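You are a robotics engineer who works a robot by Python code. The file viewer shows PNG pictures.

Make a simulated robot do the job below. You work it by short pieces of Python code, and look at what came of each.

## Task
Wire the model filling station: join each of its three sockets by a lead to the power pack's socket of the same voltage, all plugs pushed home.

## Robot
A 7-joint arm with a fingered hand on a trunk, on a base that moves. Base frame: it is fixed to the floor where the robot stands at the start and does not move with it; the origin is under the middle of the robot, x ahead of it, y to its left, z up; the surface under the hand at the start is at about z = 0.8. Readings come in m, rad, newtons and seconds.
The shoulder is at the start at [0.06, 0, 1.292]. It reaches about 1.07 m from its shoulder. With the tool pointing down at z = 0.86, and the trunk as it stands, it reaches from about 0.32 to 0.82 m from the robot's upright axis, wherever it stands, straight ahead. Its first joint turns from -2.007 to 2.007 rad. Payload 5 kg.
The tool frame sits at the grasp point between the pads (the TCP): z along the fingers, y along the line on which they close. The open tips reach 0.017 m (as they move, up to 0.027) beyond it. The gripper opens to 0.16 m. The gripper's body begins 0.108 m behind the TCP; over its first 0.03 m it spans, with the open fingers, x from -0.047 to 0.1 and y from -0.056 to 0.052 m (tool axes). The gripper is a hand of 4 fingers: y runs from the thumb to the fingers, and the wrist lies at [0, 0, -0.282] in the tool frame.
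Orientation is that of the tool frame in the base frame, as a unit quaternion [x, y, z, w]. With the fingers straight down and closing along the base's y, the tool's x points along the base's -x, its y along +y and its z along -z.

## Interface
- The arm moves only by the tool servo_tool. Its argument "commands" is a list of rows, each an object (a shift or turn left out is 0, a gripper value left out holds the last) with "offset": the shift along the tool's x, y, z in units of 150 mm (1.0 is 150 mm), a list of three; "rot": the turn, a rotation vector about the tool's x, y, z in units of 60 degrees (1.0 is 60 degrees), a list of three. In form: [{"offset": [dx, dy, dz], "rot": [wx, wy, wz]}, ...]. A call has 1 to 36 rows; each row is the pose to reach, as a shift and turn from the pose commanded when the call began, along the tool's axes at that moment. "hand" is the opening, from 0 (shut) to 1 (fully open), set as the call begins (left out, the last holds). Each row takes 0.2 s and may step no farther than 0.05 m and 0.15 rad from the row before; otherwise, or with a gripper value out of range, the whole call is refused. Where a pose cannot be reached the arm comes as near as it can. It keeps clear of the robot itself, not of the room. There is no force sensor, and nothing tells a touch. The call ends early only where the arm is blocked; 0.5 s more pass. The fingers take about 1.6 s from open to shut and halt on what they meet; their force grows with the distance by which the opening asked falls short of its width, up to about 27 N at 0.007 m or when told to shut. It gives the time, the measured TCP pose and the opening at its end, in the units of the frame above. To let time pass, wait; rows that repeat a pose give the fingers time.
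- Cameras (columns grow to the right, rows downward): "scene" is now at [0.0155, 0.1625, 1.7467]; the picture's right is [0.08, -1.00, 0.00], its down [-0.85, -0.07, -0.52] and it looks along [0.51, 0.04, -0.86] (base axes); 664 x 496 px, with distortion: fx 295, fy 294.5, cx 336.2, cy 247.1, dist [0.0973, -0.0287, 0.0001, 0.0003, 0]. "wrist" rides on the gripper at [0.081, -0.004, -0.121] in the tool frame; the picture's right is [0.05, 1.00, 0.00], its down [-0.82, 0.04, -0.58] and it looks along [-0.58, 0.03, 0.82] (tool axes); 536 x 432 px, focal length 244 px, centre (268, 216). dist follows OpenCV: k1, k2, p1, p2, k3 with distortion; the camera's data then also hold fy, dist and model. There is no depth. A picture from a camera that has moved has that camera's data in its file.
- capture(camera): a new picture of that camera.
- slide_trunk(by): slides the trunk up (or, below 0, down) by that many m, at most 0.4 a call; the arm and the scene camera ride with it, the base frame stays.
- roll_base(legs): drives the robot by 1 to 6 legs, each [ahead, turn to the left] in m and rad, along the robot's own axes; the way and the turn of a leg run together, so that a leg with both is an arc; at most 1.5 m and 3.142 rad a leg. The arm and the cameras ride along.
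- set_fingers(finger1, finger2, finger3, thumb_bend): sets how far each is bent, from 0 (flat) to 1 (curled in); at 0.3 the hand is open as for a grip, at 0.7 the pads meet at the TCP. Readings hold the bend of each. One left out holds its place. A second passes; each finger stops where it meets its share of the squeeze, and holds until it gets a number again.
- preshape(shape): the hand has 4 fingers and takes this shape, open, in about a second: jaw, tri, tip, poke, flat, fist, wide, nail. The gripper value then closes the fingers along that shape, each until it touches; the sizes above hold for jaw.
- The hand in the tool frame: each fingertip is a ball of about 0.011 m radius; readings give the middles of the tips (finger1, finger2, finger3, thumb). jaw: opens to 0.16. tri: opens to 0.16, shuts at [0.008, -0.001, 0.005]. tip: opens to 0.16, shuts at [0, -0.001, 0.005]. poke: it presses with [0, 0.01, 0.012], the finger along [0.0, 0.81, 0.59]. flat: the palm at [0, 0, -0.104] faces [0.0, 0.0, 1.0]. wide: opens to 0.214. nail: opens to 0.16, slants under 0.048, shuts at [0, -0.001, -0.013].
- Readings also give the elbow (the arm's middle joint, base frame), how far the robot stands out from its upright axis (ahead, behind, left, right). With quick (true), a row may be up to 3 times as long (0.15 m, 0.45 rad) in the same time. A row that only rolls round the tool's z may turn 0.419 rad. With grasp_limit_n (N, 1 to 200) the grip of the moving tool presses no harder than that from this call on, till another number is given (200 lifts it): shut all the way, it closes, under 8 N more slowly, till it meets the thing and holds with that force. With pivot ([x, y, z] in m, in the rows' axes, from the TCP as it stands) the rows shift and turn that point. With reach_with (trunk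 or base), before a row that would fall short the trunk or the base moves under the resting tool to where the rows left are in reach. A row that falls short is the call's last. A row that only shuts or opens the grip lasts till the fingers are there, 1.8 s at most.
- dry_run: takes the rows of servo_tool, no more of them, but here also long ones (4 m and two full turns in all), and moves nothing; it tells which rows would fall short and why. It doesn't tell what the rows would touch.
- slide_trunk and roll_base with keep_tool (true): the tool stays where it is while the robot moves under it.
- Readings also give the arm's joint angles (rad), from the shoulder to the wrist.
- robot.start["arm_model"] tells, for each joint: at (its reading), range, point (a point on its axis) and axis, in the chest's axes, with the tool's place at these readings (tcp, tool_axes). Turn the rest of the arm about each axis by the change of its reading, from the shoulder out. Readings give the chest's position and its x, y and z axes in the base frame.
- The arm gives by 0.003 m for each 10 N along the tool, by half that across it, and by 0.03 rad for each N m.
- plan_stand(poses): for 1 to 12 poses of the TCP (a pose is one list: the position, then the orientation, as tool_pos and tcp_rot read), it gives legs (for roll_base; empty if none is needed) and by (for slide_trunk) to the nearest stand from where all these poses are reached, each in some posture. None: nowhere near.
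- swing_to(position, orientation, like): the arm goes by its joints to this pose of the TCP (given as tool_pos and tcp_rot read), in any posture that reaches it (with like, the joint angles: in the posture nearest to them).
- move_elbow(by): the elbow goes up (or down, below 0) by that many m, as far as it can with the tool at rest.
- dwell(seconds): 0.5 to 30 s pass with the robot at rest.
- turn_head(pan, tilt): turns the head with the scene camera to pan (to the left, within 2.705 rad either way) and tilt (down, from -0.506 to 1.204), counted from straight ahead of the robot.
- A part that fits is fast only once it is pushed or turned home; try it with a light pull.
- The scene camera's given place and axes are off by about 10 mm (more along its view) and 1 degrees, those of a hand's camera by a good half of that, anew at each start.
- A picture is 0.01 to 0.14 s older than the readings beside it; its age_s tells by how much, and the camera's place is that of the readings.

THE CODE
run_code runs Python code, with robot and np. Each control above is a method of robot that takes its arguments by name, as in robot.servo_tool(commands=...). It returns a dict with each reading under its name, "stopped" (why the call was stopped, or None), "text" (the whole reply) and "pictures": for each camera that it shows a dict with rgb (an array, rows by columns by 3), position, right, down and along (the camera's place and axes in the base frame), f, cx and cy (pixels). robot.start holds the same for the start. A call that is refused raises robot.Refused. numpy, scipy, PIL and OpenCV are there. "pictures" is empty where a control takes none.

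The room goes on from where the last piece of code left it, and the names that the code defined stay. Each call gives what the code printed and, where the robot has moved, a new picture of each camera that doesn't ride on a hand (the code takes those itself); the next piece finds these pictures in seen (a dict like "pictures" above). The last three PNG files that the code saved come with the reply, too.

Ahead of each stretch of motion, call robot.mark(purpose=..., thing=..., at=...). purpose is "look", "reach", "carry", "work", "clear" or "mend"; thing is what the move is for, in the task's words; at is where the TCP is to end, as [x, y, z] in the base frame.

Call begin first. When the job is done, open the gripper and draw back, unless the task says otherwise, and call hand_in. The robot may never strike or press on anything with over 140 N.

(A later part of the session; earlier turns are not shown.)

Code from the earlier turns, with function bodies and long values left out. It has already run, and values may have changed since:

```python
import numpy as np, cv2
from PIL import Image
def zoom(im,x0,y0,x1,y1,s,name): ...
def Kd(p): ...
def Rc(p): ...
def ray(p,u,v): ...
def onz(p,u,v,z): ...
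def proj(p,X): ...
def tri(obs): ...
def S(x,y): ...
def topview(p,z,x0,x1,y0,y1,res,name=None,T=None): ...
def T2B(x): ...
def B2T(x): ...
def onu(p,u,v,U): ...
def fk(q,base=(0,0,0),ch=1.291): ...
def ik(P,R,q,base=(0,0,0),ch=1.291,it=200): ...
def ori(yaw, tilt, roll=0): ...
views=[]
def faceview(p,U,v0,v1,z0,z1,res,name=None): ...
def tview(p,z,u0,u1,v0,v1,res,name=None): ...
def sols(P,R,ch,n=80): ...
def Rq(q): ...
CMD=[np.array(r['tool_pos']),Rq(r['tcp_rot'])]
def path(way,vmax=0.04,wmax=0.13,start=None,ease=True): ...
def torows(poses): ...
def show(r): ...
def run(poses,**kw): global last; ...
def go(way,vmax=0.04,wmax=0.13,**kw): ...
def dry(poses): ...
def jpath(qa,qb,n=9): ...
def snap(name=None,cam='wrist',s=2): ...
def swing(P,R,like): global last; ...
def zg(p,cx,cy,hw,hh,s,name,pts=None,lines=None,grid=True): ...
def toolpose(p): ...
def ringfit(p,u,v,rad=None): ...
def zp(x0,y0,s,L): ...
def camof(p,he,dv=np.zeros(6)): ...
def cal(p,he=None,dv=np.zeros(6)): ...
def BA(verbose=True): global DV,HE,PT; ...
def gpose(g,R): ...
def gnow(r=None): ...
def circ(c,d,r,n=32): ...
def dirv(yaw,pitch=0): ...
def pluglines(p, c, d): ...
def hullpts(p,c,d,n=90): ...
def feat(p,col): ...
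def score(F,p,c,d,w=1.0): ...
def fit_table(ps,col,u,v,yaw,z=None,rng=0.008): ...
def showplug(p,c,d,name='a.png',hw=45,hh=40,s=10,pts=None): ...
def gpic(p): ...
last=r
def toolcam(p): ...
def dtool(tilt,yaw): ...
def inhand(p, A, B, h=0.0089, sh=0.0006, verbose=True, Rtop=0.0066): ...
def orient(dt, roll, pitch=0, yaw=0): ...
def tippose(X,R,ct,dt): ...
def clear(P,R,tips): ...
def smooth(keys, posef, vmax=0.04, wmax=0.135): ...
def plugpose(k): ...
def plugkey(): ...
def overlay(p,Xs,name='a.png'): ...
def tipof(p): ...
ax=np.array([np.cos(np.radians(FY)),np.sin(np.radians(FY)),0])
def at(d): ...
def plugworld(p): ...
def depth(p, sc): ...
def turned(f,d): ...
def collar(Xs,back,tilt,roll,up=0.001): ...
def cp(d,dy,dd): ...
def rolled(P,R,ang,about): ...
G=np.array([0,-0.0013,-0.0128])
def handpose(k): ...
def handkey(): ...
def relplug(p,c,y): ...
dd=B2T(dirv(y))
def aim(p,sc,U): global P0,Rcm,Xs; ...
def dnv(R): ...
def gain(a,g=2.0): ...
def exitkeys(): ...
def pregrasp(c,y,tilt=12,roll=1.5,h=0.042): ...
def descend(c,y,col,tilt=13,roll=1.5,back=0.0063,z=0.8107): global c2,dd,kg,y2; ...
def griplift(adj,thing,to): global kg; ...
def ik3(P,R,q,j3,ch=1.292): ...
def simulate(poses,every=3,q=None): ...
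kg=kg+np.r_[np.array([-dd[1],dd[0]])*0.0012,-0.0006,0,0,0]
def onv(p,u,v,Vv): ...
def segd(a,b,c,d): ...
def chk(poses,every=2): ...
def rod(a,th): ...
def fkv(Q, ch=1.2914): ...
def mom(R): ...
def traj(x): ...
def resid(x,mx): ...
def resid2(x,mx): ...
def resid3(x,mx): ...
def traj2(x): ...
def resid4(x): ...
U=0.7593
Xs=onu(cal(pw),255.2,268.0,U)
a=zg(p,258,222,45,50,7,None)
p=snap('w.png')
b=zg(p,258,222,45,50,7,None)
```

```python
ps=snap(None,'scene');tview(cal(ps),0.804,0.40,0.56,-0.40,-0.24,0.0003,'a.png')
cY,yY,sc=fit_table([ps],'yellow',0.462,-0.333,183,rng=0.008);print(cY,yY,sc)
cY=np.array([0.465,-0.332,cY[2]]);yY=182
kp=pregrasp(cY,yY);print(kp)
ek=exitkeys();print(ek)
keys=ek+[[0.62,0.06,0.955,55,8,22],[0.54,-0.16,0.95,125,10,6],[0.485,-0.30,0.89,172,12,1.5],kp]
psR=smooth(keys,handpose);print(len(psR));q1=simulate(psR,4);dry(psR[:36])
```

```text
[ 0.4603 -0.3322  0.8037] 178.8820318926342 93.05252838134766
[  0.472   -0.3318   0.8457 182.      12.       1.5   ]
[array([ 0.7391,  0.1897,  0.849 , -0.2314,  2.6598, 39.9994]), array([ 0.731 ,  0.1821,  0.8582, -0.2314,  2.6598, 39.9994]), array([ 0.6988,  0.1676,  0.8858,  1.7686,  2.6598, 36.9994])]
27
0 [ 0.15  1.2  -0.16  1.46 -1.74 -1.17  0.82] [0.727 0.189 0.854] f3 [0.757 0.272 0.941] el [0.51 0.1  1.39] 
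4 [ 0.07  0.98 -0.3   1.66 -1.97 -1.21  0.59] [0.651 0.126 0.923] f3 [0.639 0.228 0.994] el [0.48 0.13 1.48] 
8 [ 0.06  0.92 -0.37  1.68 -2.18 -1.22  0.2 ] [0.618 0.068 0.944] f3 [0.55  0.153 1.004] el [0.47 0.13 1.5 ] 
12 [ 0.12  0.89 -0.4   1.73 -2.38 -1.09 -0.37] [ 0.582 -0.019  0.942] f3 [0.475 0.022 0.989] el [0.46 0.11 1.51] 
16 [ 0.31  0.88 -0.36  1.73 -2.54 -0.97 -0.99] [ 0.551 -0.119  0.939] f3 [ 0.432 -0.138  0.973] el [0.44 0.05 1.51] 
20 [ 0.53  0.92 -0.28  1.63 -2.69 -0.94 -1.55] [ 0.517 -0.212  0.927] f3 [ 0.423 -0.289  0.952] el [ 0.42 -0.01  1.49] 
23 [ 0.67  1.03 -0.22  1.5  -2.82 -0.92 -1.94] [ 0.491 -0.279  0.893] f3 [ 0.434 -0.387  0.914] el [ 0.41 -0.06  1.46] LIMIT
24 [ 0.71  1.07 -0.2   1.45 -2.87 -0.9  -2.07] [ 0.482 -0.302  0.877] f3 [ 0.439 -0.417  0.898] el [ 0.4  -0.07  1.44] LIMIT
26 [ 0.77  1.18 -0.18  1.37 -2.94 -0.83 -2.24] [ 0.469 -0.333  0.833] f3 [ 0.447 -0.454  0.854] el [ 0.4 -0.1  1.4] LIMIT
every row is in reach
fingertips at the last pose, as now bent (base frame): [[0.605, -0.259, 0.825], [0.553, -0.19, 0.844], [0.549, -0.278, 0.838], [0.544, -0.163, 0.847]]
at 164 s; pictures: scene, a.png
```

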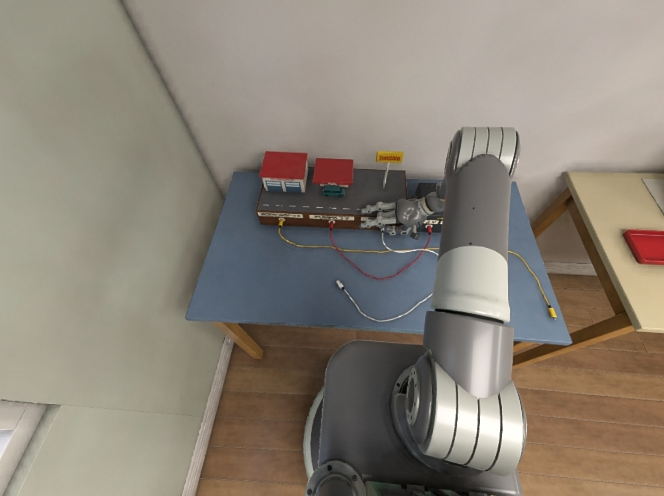

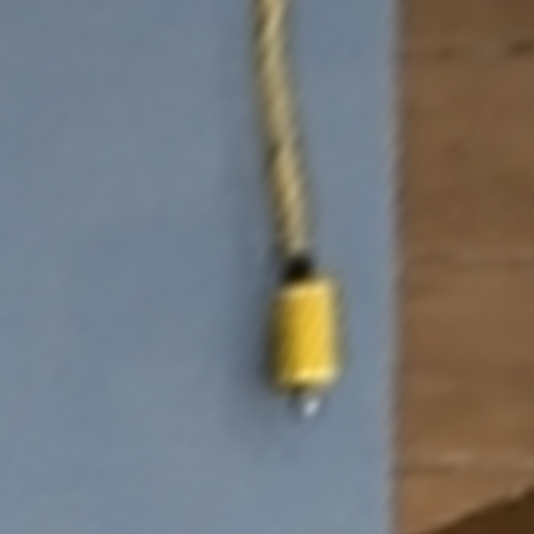

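```python
cY=np.array([0.462,-0.331,cY[2]]);yY=184
kp=pregrasp(cY,yY)
keys=ek+[[0.62,0.06,0.955,55,8,22],[0.54,-0.16,0.95,125,10,6],[0.483,-0.30,0.89,173,12,1.5],kp]
psR=smooth(keys,handpose)
dry(psR+[handpose(np.r_[kp[:2],0.81,kp[3],13,1.5])])
robot.mark(purpose='clear',thing='white plug in the SIGN 12 V socket',at=psR[3][0].tolist())
r=run([tuple(CMD)]+psR[:4],hand=0.024/0.16)
p1=snap('b.png')
robot.mark(purpose='reach',thing="yellow lead's free plug",at=psR[-1][0].tolist())
r=run(psR[4:])
p=snap('w.png');c,y,sc=fit_table([p],'yellow',cY[0],cY[1],yY,rng=0.012);print(c,y,sc,gnow());showplug(p,T2B(c),dirv(y),'a.png',50,45,8);
```

```text
would fall short: row 27, 28 (row 27: the arm is stretched; short by 0.014 m and 4.765 rad; another posture of the arm reaches the last pose; with reach_with the robot looks for a place from which the rows are in reach)
fingertips at the last pose, as now bent (base frame): [[0.604, -0.257, 0.788], [0.55, -0.19, 0.809], [0.55, -0.278, 0.803], [0.541, -0.163, 0.811]]
stopped None | T [0.6614 0.1403 0.9123] | err mm [-0.1  0.2  0.1] rot [ 0.004 -0.002 -0.004] | w 0.0248 
 q [0.087, 0.998, -0.281, 1.662, -1.902, -1.183, 0.651] ch 1.292 tips [[0.0303, 0.1226, -0.0132], [0.0005, 0.023, -0.0119], [-0.0303, 0.1254, -0.0147], [0.0003, -0.0251, -0.0137]] [0.02, 0.69, 0.01, 0.55]
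stopped None | T [ 0.4674 -0.332   0.8358] | err mm [1.  0.3 2.6] rot [ 0.003  0.005 -0.002] | w 0.0248 
 q [0.586, 1.22, -0.464, 1.384, -2.531, -0.862, -2.52] ch 1.2895 tips [[0.0303, 0.1226, -0.0132], [0.0005, 0.023, -0.0119], [-0.0303, 0.1254, -0.0147], [0.0003, -0.0251, -0.0137]] [0.02, 0.69, 0.01, 0.55]
[ 0.4642 -0.3283  0.8037] 183.775343908125 74.70052337646484 [ 0.47   -0.3302  0.8483]
at 171 s; pictures: scene, b.png, w.png, a.png
```

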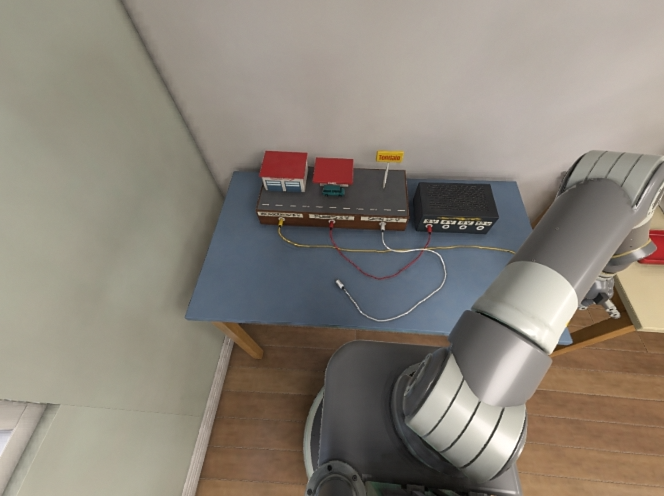

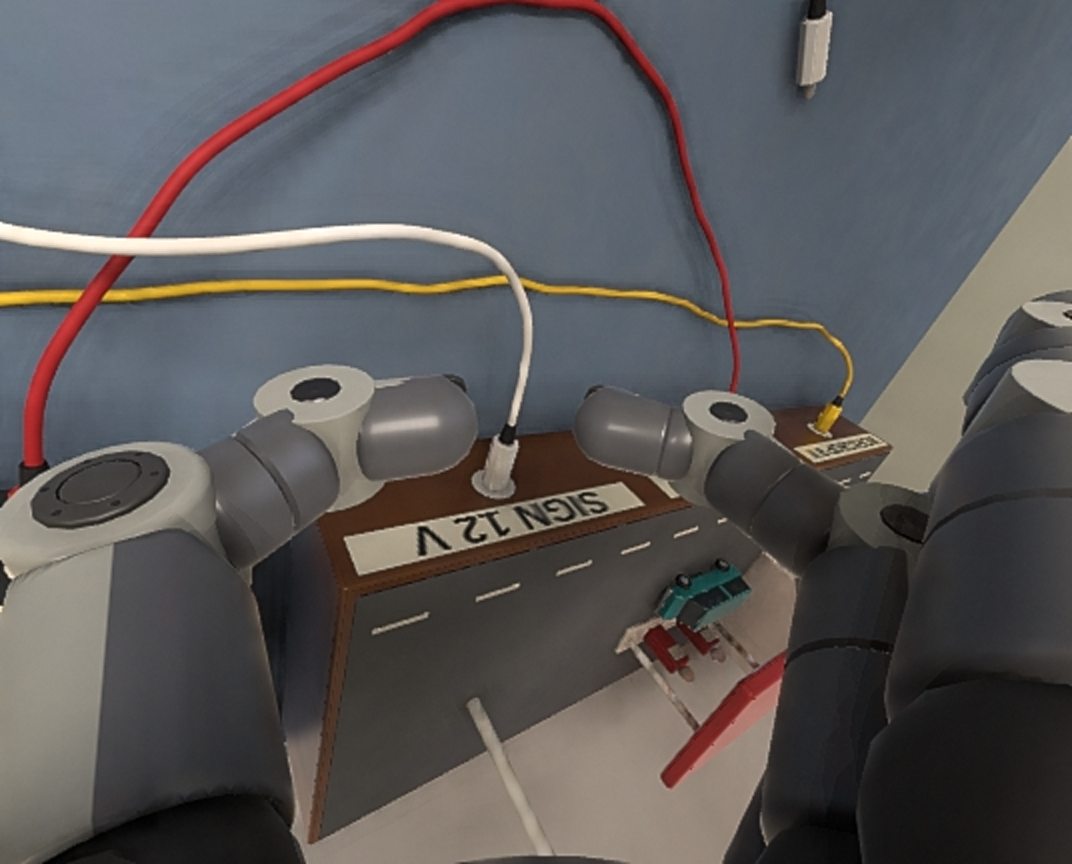

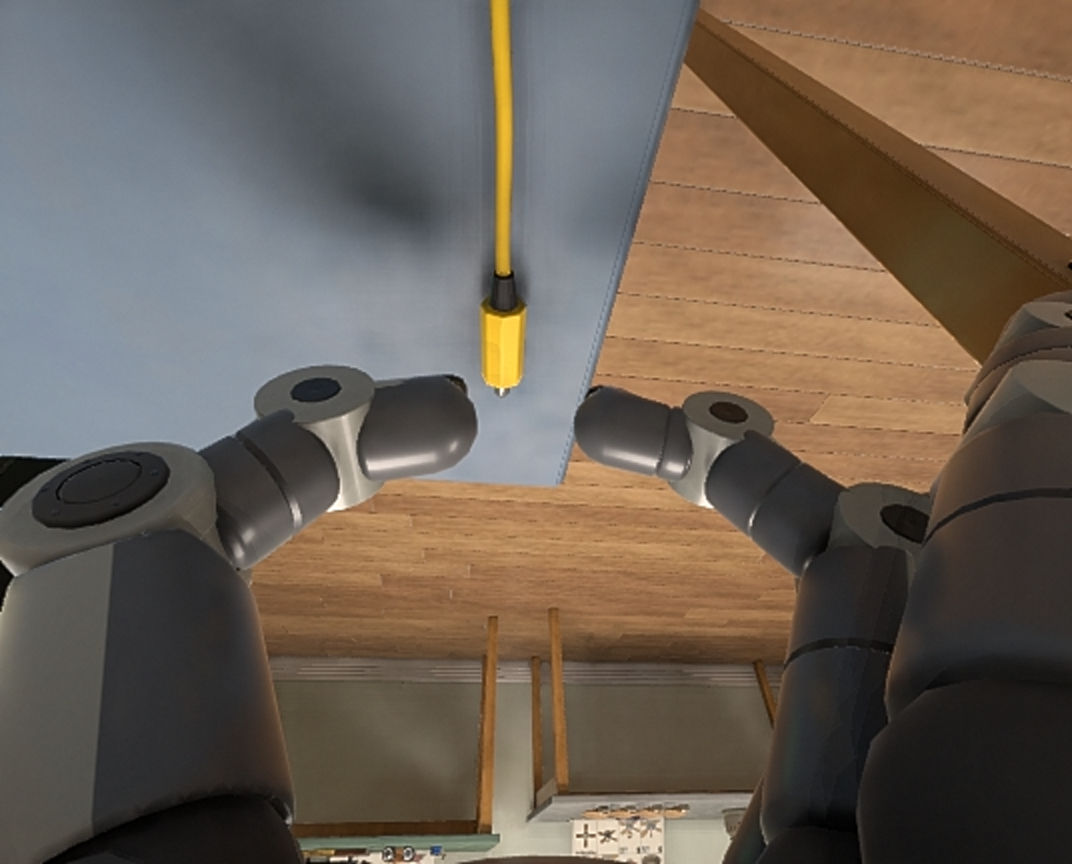

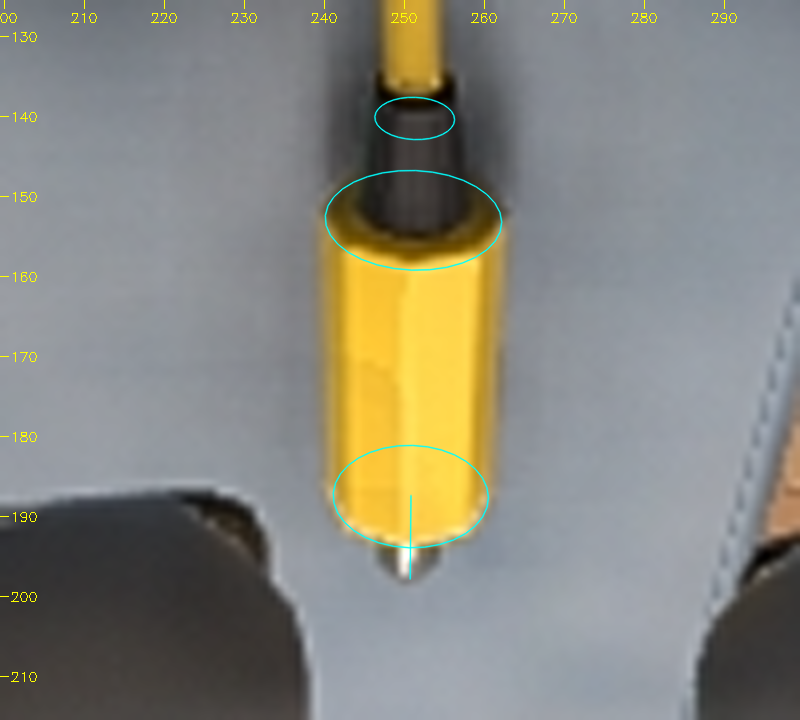

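```python
dd_=B2T(dirv(y));kk=np.array([*(c-dd_*0.0065)[:2],0.8107,y,13,1.5])
t=robot.dry_run(commands=torows(smooth([handkey(),kk+[0,0,0.016,0,0,0],kk],handpose,vmax=0.009)))['text'];print(t)
if t.startswith('every row'):
    p=descend(c,y,'yellow',tilt=13,roll=1.5,back=0.0065,z=0.8107)
```

```text
Traceback (most recent call last):
  File "code104", line 3, in <module>
    t=robot.dry_run(commands=torows(smooth([handkey(),kk+[0,0,0.016,0,0,0],kk],handpose,vmax=0.009)))['text'];print(t)
      ~~~~~~~~~~~~~^^^^^^^^^^^^^^^^^^^^^^^^^^^^^^^^^^^^^^^^^^^^^^^^^^^^^^^^^^^^^^^^^^^^^^^^^^^^^^^^^^
Refused: the rows must be a list of 1 to 36 entries
at 171 s; pictures: none, as the robot has not moved
```

```python
k0=handkey();kk[3]=k0[3]+(y-k0[3]+180)%360-180;print(k0,kk)
t=robot.dry_run(commands=torows(smooth([k0,kk+[0,0,0.016,0,0,0],kk],handpose,vmax=0.009)))['text'];print(t)
if t.startswith('every row'):
    p=descend(c,y,'yellow',tilt=13,roll=1.5,back=0.0065,z=0.8107)
```

```text
[   0.469    -0.3305    0.8457 -176.       12.        1.5   ] [   0.4707   -0.3278    0.8107 -176.2247   13.        1.5   ]
every row is in reach
fingertips at the last pose, as now bent (base frame): [[0.619, -0.279, 0.808], [0.555, -0.197, 0.811], [0.565, -0.302, 0.823], [0.538, -0.152, 0.811]]
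stopped None | T [ 0.4691 -0.329   0.7999] | err mm [1.1 0.6 1.6] rot [-0.001  0.     0.001] | w 0.0251 
 q [0.585, 1.3, -0.463, 1.328, -2.524, -0.848, -2.499] ch 1.2896 tips [[0.0303, 0.1226, -0.0132], [0.0005, 0.023, -0.0119], [-0.0303, 0.1254, -0.0147], [0.0003, -0.0251, -0.0137]] [0.02, 0.69, 0.01, 0.55]
[[0.9602, 0.2794, 0.0001], [-0.2794, 0.9602, -0.0001], [-0.0001, 0.0001, 1.0]]
[ 0.4604 -0.3282  0.8037] -177.23226375486598 61.37034606933594 [ 0.4718 -0.3272  0.8123]
front ahead of balls 25.6 to the finger side -1.7 h 10.0
at 173 s; pictures: scene, w.png, a.png
```

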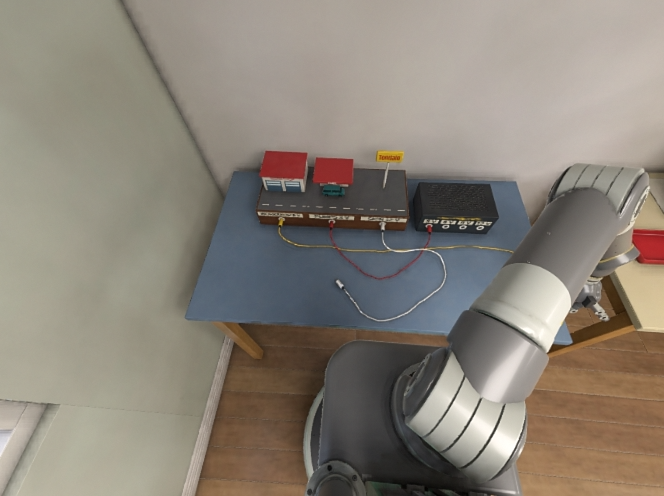

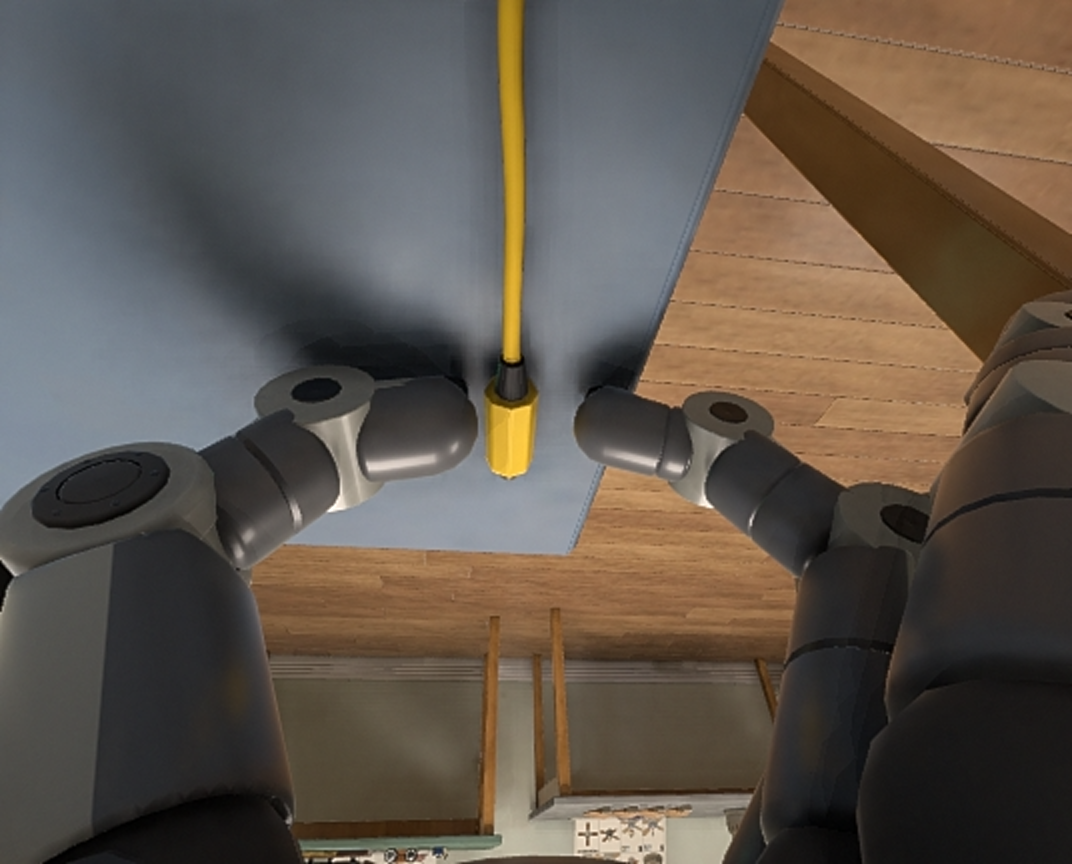

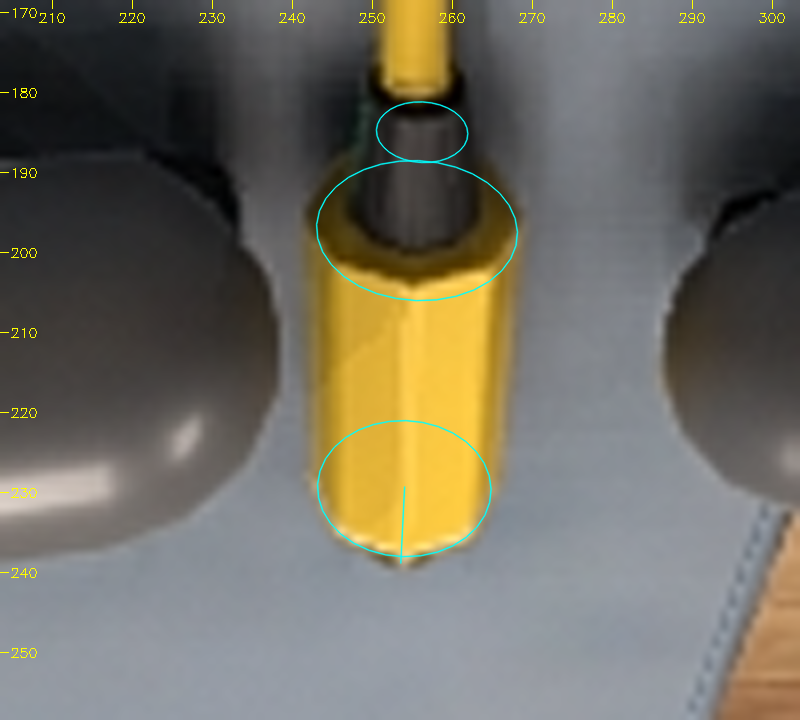

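```python
wv=[v for v in views if v['cam']=='wrist'];pa,pb=wv[-2],wv[-1]
for z in (0.802,0.8037,0.805,0.8065,0.808,0.8095):
    a_=fit_table([pa],'yellow',0.464,-0.328,184,z=z,rng=0.004);b_=fit_table([pb],'yellow',0.462,-0.328,184,z=z,rng=0.004)
    print(z,a_[0].round(4),round(a_[2],1),b_[0].round(4),round(b_[2],1),end=' ');relplug(pb,b_[0],b_[1])
# earlier pictures taken with the nails on the table
ims=[]
for v in wv:
    g=B2T(v['P']+v['R']@G)
    if g[2]<0.8135 and v['tips'][1][1]>0.02: print(g);ims.append(zg(v,259,215,32,40,4,None))
Image.fromarray(np.hstack(ims[-6:])).save('a.png')
```

```text
0.802 [ 0.4627 -0.3284  0.802 ] 74.7 [ 0.4581 -0.3285  0.802 ] 60.3 front ahead of balls 27.9 to the finger side -1.5 h 11.7
0.8037 [ 0.4642 -0.3283  0.8037] 74.7 [ 0.4604 -0.3282  0.8037] 61.4 front ahead of balls 25.5 to the finger side -1.7 h 10.0
0.805 [ 0.4654 -0.3282  0.805 ] 74.4 [ 0.4623 -0.3281  0.805 ] 62.0 front ahead of balls 23.7 to the finger side -1.7 h 8.7
0.8065 [ 0.4667 -0.3282  0.8065] 73.3 [ 0.4642 -0.3279  0.8065] 61.8 front ahead of balls 21.7 to the finger side -1.9 h 7.2
0.808 [ 0.4681 -0.3281  0.808 ] 71.7 [ 0.4662 -0.3277  0.808 ] 60.5 front ahead of balls 19.8 to the finger side -2.0 h 5.7
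0.8095 [ 0.4694 -0.328   0.8095] 69.7 [ 0.4682 -0.3276  0.8095] 58.1 front ahead of balls 17.8 to the finger side -2.0 h 4.2
Traceback (most recent call last):
  File "code106", line 9, in <module>
    g=B2T(v['P']+v['R']@G)
          ~^^^^^
KeyError: 'P'
at 173 s; pictures: none, as the robot has not moved
```

```python
ims=[]
for v in wv:
    if 'P' not in v or 'tips' not in v: continue
    g=B2T(v['P']+v['R']@G)
    if g[2]<0.8135 and v['tips'][1][1]>0.02: print(g);ims.append(zg(v,259,215,32,40,5,None))
Image.fromarray(np.hstack(ims[-5:])).save('a.png')
```

```text
[0.5321 0.1346 0.8121]
[0.5324 0.4908 0.8118]
[0.4537 0.4046 0.812 ]
[ 0.428  -0.0608  0.8124]
[ 0.4718 -0.3272  0.8123]
at 173 s; pictures: a.png
```

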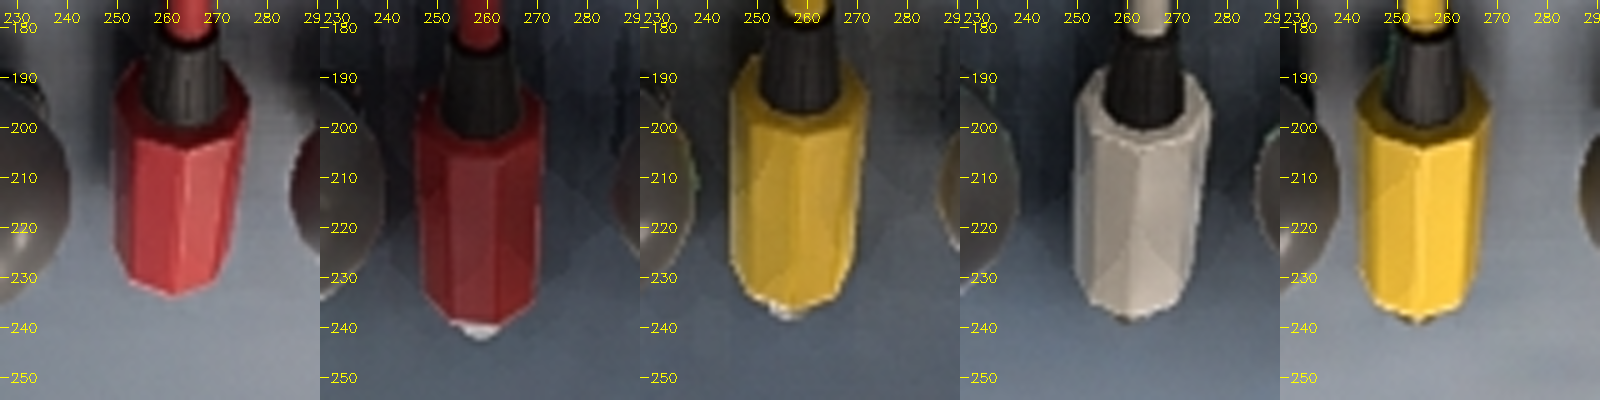

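```python
n_=np.array([-dd[1],dd[0]]);kg=kg+np.r_[-n_*0.0022,-0.0004,0,0,0]
S9=np.array([0.7565,-0.0935,0.8414])
p=griplift(0.0,"yellow lead's plug to the power pack's 9 V socket",S9-[0.03,0,0])
```

```text
stopped None | T [ 0.4682 -0.3277  0.7985] | err mm [ 0.4 -0.3  1.2] rot [ 0.001 -0.002  0.001] | w 0.0096 
 q [0.583, 1.297, -0.459, 1.339, -2.524, -0.836, -2.506] ch 1.2894 tips [[0.0297, 0.1152, -0.006], [-0.0002, 0.0122, -0.013], [-0.0307, 0.1176, -0.0098], [0.0, -0.0181, -0.0156]] [0.1, 0.74, 0.07, 0.57]
stopped None | T [ 0.4692 -0.3279  0.8252] | err mm [ 1.4 -0.5 -0.1] rot [-0.001  0.002  0.003] | w 0.0073 
 q [0.569, 1.243, -0.473, 1.379, -2.525, -0.859, -2.506] ch 1.2895 tips [[0.0306, 0.1048, -0.0007], [0.0, 0.0127, -0.012], [-0.0287, 0.1067, -0.0024], [0.0003, -0.0193, -0.0138]] [0.18, 0.73, 0.17, 0.57]
at 175 s; pictures: scene, w.png, a.png
```

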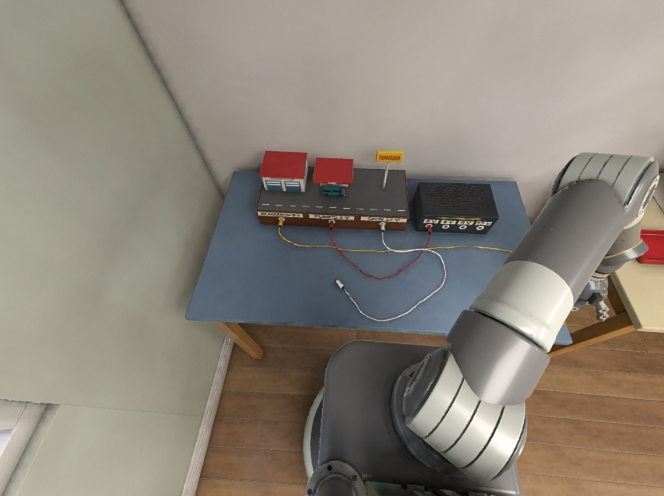

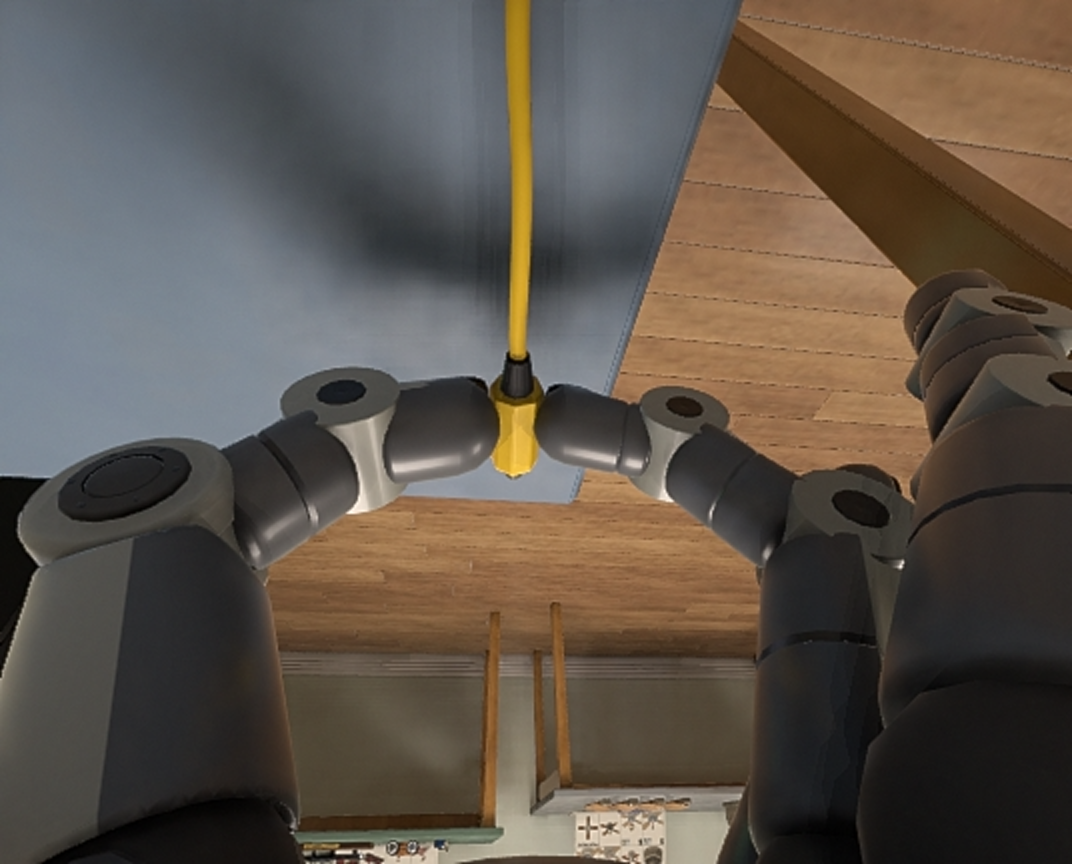

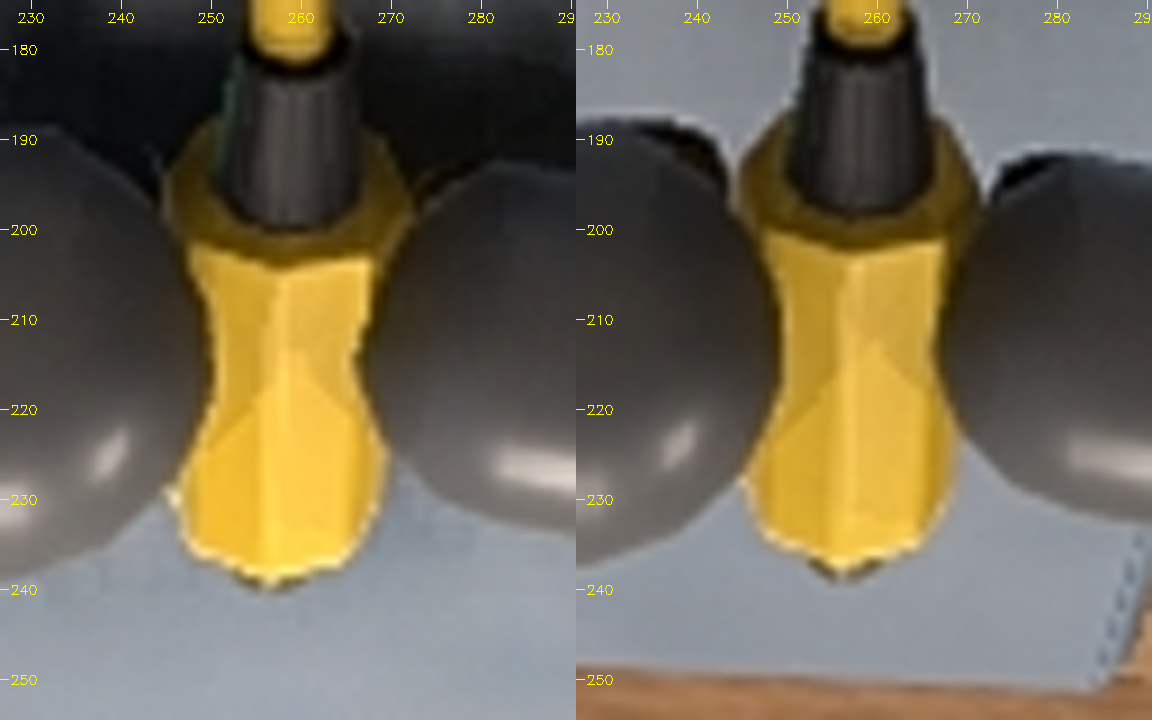

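```python
k0=handkey();k0[3]%=360
keys=[k0,[0.465,-0.31,0.885,165,13,3],[0.475,-0.245,0.925,128,14,8],[0.525,-0.17,0.94,78,14,16],[0.61,-0.115,0.915,28,13,30],[0.70,-0.099,0.863,-0.6,10,42]]
psY=smooth(keys,handpose,vmax=0.036,wmax=0.13);print(len(psY));q1=simulate(psY,4)
t=robot.dry_run(commands=torows(psY))['text'];print(t)
if t.startswith('every row'):
    r=run(psY,grasp_limit_n=200)
    p=snap('w.png');zg(p,259,240,50,65,7,'a.png');ps=snap(None,'scene')
```

```text
27
0 [ 0.56  1.22 -0.49  1.4  -2.51 -0.88 -2.45] [ 0.466 -0.325  0.837] f3 [ 0.439 -0.444  0.859] el [ 0.45 -0.05  1.39] 
4 [ 0.47  1.12 -0.58  1.5  -2.38 -1.03 -1.97] [ 0.463 -0.289  0.892] f3 [ 0.383 -0.38   0.921] el [ 0.45 -0.02  1.43] 
8 [ 0.36  1.08 -0.65  1.57 -2.26 -1.15 -1.45] [ 0.473 -0.235  0.916] f3 [ 0.362 -0.275  0.953] el [0.46 0.02 1.45] 
12 [ 0.3   1.08 -0.67  1.57 -2.13 -1.29 -0.91] [ 0.501 -0.189  0.926] f3 [ 0.387 -0.17   0.972] el [0.47 0.04 1.45] 
16 [ 0.3   1.1  -0.64  1.51 -1.99 -1.44 -0.36] [ 0.538 -0.149  0.927] f3 [ 0.451 -0.081  0.983] el [0.48 0.04 1.44] 
20 [ 0.36  1.16 -0.55  1.4  -1.84 -1.55  0.18] [ 0.588 -0.116  0.912] f3 [ 0.549 -0.021  0.983] el [0.48 0.02 1.41] 
24 [ 0.47  1.3  -0.41  1.19 -1.66 -1.61  0.68] [ 0.665 -0.095  0.877] f3 [ 0.677 -0.007  0.964] el [ 0.47 -0.02  1.36] 
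26 [ 0.52  1.4  -0.35  1.05 -1.6  -1.61  0.87] [ 0.702 -0.09   0.855] f3 [ 0.731 -0.012  0.947] el [ 0.47 -0.04  1.32] 
would fall short: row 26, 27 (row 26: joint 5, 7 at its end (1 is at the shoulder); short by 0.01 m and 2.234 rad; another posture of the arm reaches the last pose; with reach_with the robot looks for a place from which the rows are in reach)
fingertips at the last pose, as now bent (base frame): [[0.646, 0.191, 0.922], [0.695, 0.123, 0.871], [0.704, 0.202, 0.932], [0.702, 0.099, 0.852]]
at 175 s; pictures: scene
```

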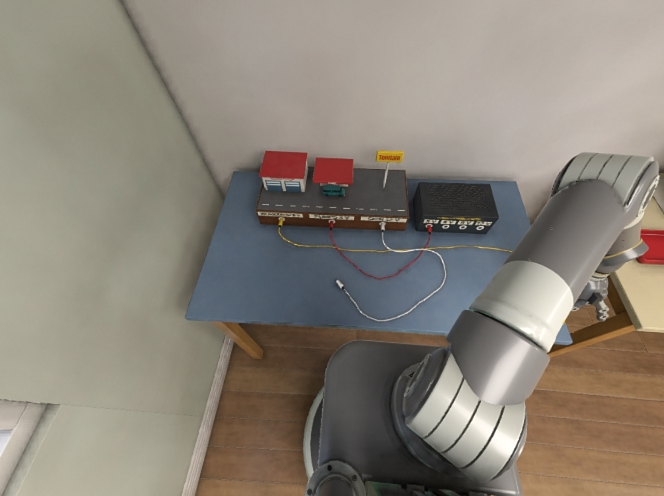

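```python
_torows0=torows
def torows(poses):
    rows=_torows0(poses);prev=np.zeros(3)
    for r_ in rows:
        w=np.array(r_['rot'],float);n=np.linalg.norm(w)
        if n>1e-6:
            alt=w*(1-6/n)
            if np.linalg.norm(alt-prev)<np.linalg.norm(w-prev): w=alt
        r_['rot']=w.tolist();prev=w
    return rows
print([np.round(r_['rot'],2) for r_ in torows(psY)[-4:]])
t=robot.dry_run(commands=torows(psY))['text'];print(t)
if t.startswith('every row'):
    r=run(psY,grasp_limit_n=200)
    p=snap('w.png');zg(p,259,240,50,65,7,'a.png');ps=snap(None,'scene')
```

```text
[array([ 0.49, -0.86,  2.61]), array([ 0.53, -0.96,  2.68]), array([ 0.58, -1.08,  2.74]), array([ 0.6 , -1.13,  2.77])]
every row is in reach
fingertips at the last pose, as now bent (base frame): [[0.646, 0.191, 0.922], [0.695, 0.123, 0.871], [0.704, 0.202, 0.932], [0.702, 0.099, 0.852]]
stopped None | T [ 0.7036 -0.0908  0.8552] | err mm [ 1.3 -1.2  0.7] rot [ 0.007  0.002 -0.003] | w 0.0043 
 q [0.524, 1.408, -0.347, 1.031, -1.592, -1.627, 0.88] ch 1.2895 tips [[0.0303, 0.0936, 0.0057], [0.0009, 0.011, -0.0113], [-0.0295, 0.0938, 0.0049], [-0.0001, -0.0173, -0.0132]] [0.27, 0.74, 0.28, 0.58]
at 181 s; pictures: scene, w.png, a.png
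```

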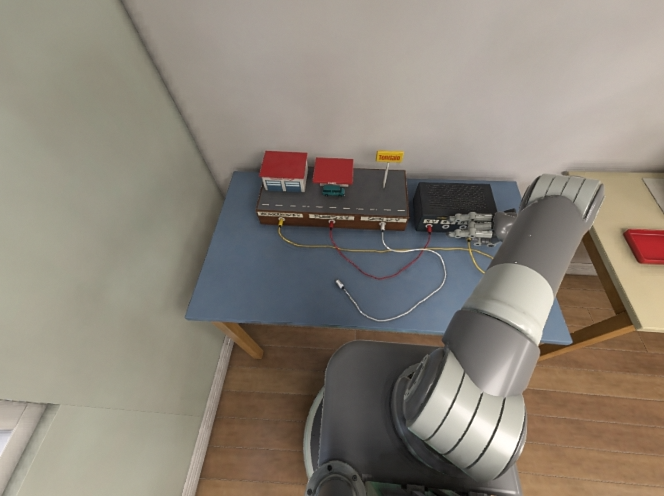

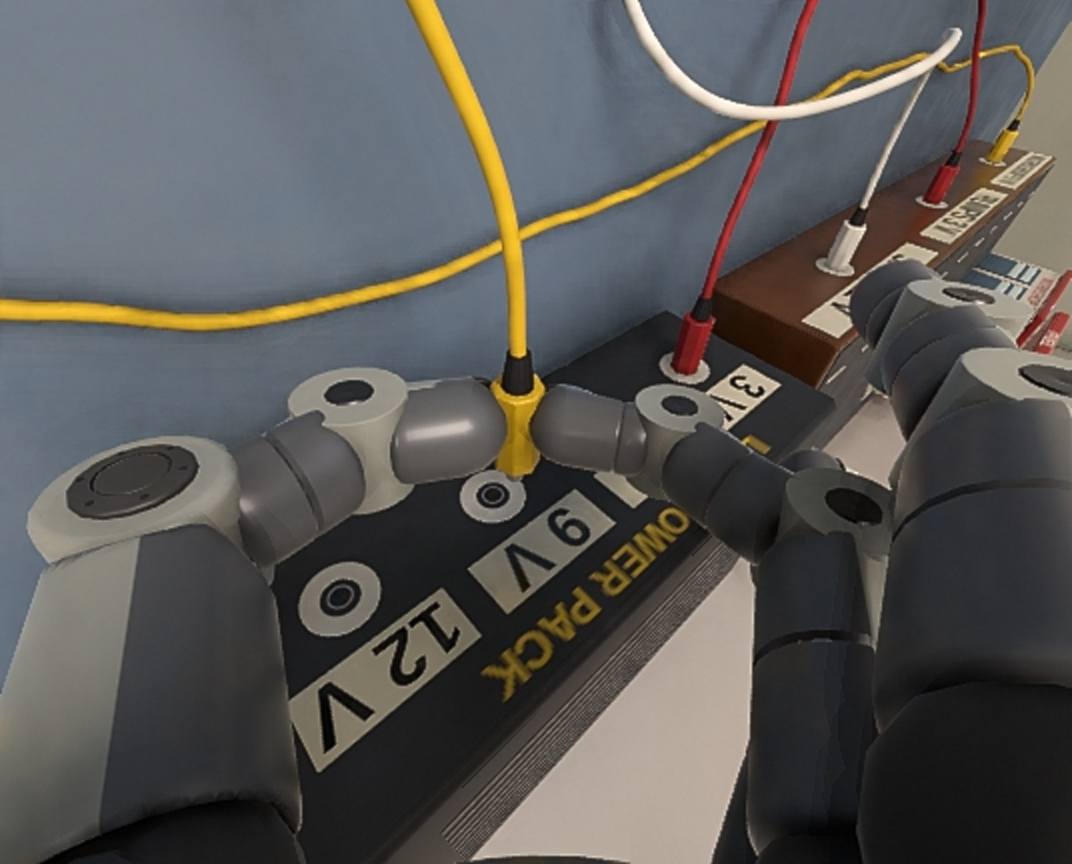

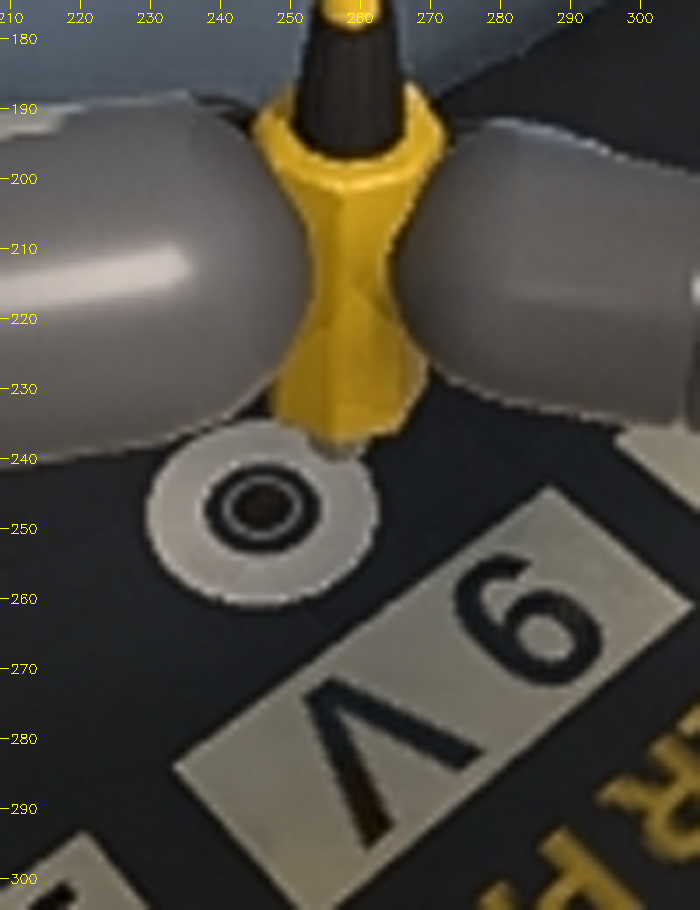

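```python
ct,dt=inhand(p,(258.4,201.6),(256.8,237.7),h=0.0086,Rtop=0.0068)
U=0.7565
Xs=onu(cal(p),246.2,247.0,U);print(Xs,tipof(p));print('12V',onu(cal(p),169.5,298,0.7559))
for roll,pitch in ((42,0),(43,0),(43,3)):
    R3=orient(dt,roll,pitch);print(roll,pitch);clear(*tippose(Xs+ax*0.01,R3,ct,dt),last['fingertips'])
zg(p,256,222,40,45,10,'a.png',lines=pluglines(toolcam(p),ct,dt),pts=[(246.2,247.0)]);
# the pack's top front edge and right end, as the wrist camera sees them
q=cal(p)
E=np.array([T2B([0.7565+ (v+0.0935)*0.0105,v,z]) for v,z in [(0.065,0.9024),(0,0.9024),(-0.1,0.9024),(-0.193,0.9024),(-0.193,0.84)]])
zg(p,268,216,268,216,2,'b.png',lines=[proj(q,E)],grid=False);
```

```text
c [-0.0063 -0.0017 -0.0025] tilt,yaw [ 8.6836 -0.3936] tip [-0.0298 -0.0019  0.0011] front ahead of balls 0.021901517898898517
[ 0.7565 -0.0944  0.8418] [ 0.7322 -0.097   0.8563]
12V [ 0.7559 -0.1546  0.8419]
42 0
  f3 [ 0.7668 -0.0208  0.9029]
  f1 [ 0.7079 -0.0141  0.8952]
  palm [ 0.7662 -0.2086  0.8876]
  thk [ 0.7344 -0.1355  0.8199]
  thk2 [ 0.7297 -0.1784  0.8212]
  cam [ 0.6215 -0.1643  0.8923]
43 0
  f3 [ 0.7668 -0.0219  0.9042]
  f1 [ 0.7079 -0.0151  0.8966]
  palm [ 0.7662 -0.2094  0.8856]
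  thk [ 0.7345 -0.1351  0.8192]
  thk2 [ 0.7297 -0.178   0.8197]
  cam [ 0.6215 -0.1651  0.8911]
43 3
  f3 [ 0.7636 -0.0219  0.9041]
  f1 [ 0.7051 -0.015   0.8934]
  palm [ 0.7639 -0.2094  0.8856]
  thk [ 0.7357 -0.1351  0.8175]
  thk2 [ 0.7309 -0.178   0.8178]
  cam [ 0.6191 -0.1651  0.8835]
at 181 s; pictures: a.png, b.png
```

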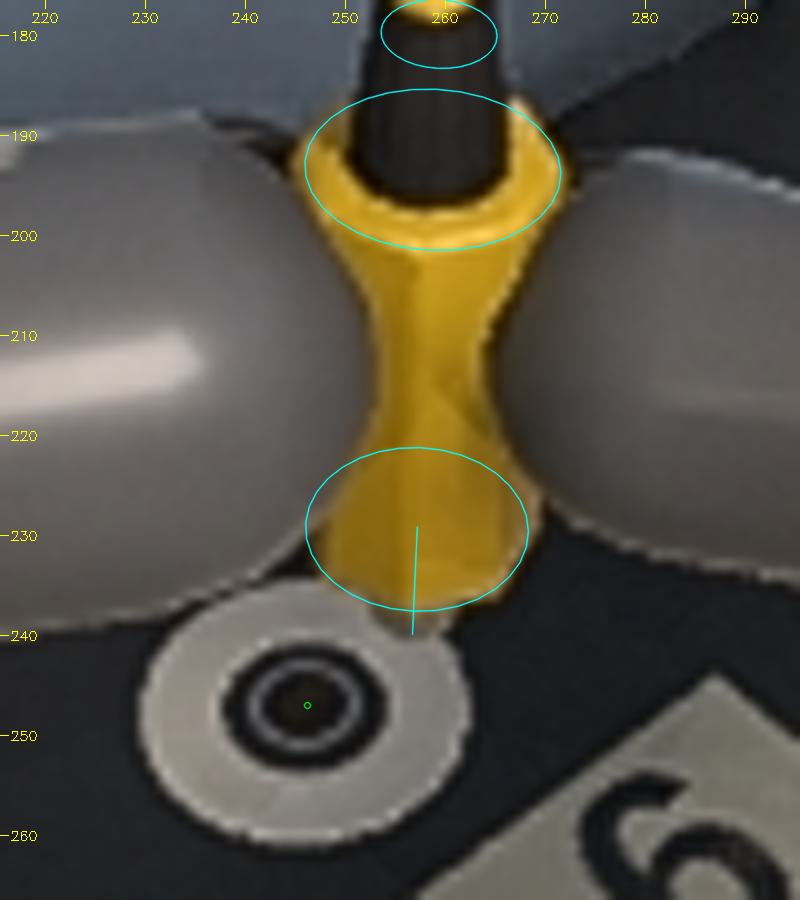

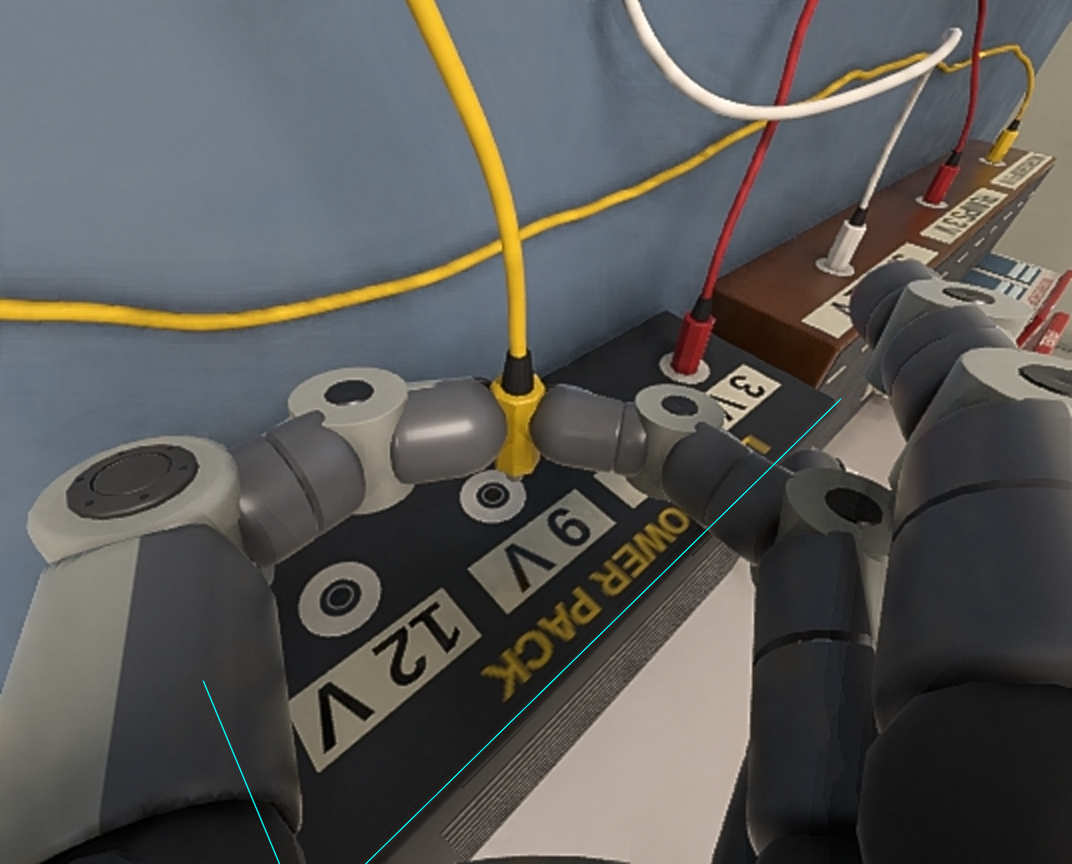

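```python
ct,dt=inhand(p,(258.5,201.6),(256.9,237.7),h=0.0086,Rtop=0.0068)
Xs=onu(cal(p),245.9,247.0,U)
R3=orient(dt,43,0);ez=np.array([0,0,1.])
pp=[tippose(Xs-ax*a+ez*b,R3,ct,dt) for a,b in ((0.018,0.014),(0.010,0.0135),(0.0045,0.0125),(0.0028,0.0105),(0.0027,0.007),(0.0027,0.003),(0.0027,0.0))]
r=run(pp)
p=snap('w.png');overlay(p,Xs);plugworld(p);print(B2T(cal(p)['TP']+cal(p)['TR']@p['tips'][2]))
```

```text
c [-0.0063 -0.0017 -0.0025] tilt,yaw [ 8.6844 -0.3774] tip [-0.0298 -0.0018  0.0011] front ahead of balls 0.021898960158704385
stopped None | T [ 0.7237 -0.0906  0.8411] | err mm [-0.5  0.1  0.9] rot [ 0.011 -0.008  0.004] | w 0.0041 
 q [0.548, 1.508, -0.318, 0.838, -1.597, -1.695, 0.991] ch 1.2895 tips [[0.03, 0.0947, 0.0043], [-0.0007, 0.0114, -0.0105], [-0.0296, 0.0996, 0.0025], [-0.0001, -0.0173, -0.0132]] [0.27, 0.74, 0.24, 0.59]
tip [ 0.7537 -0.0964  0.8426] socket [ 0.7565 -0.0946  0.8416] diff mm [ 2.8  1.8 -1. ]
plug yaw,pitch -0.6 0.4
[ 0.7532 -0.0219  0.9115]
at 183 s; pictures: scene, w.png, a.png
```

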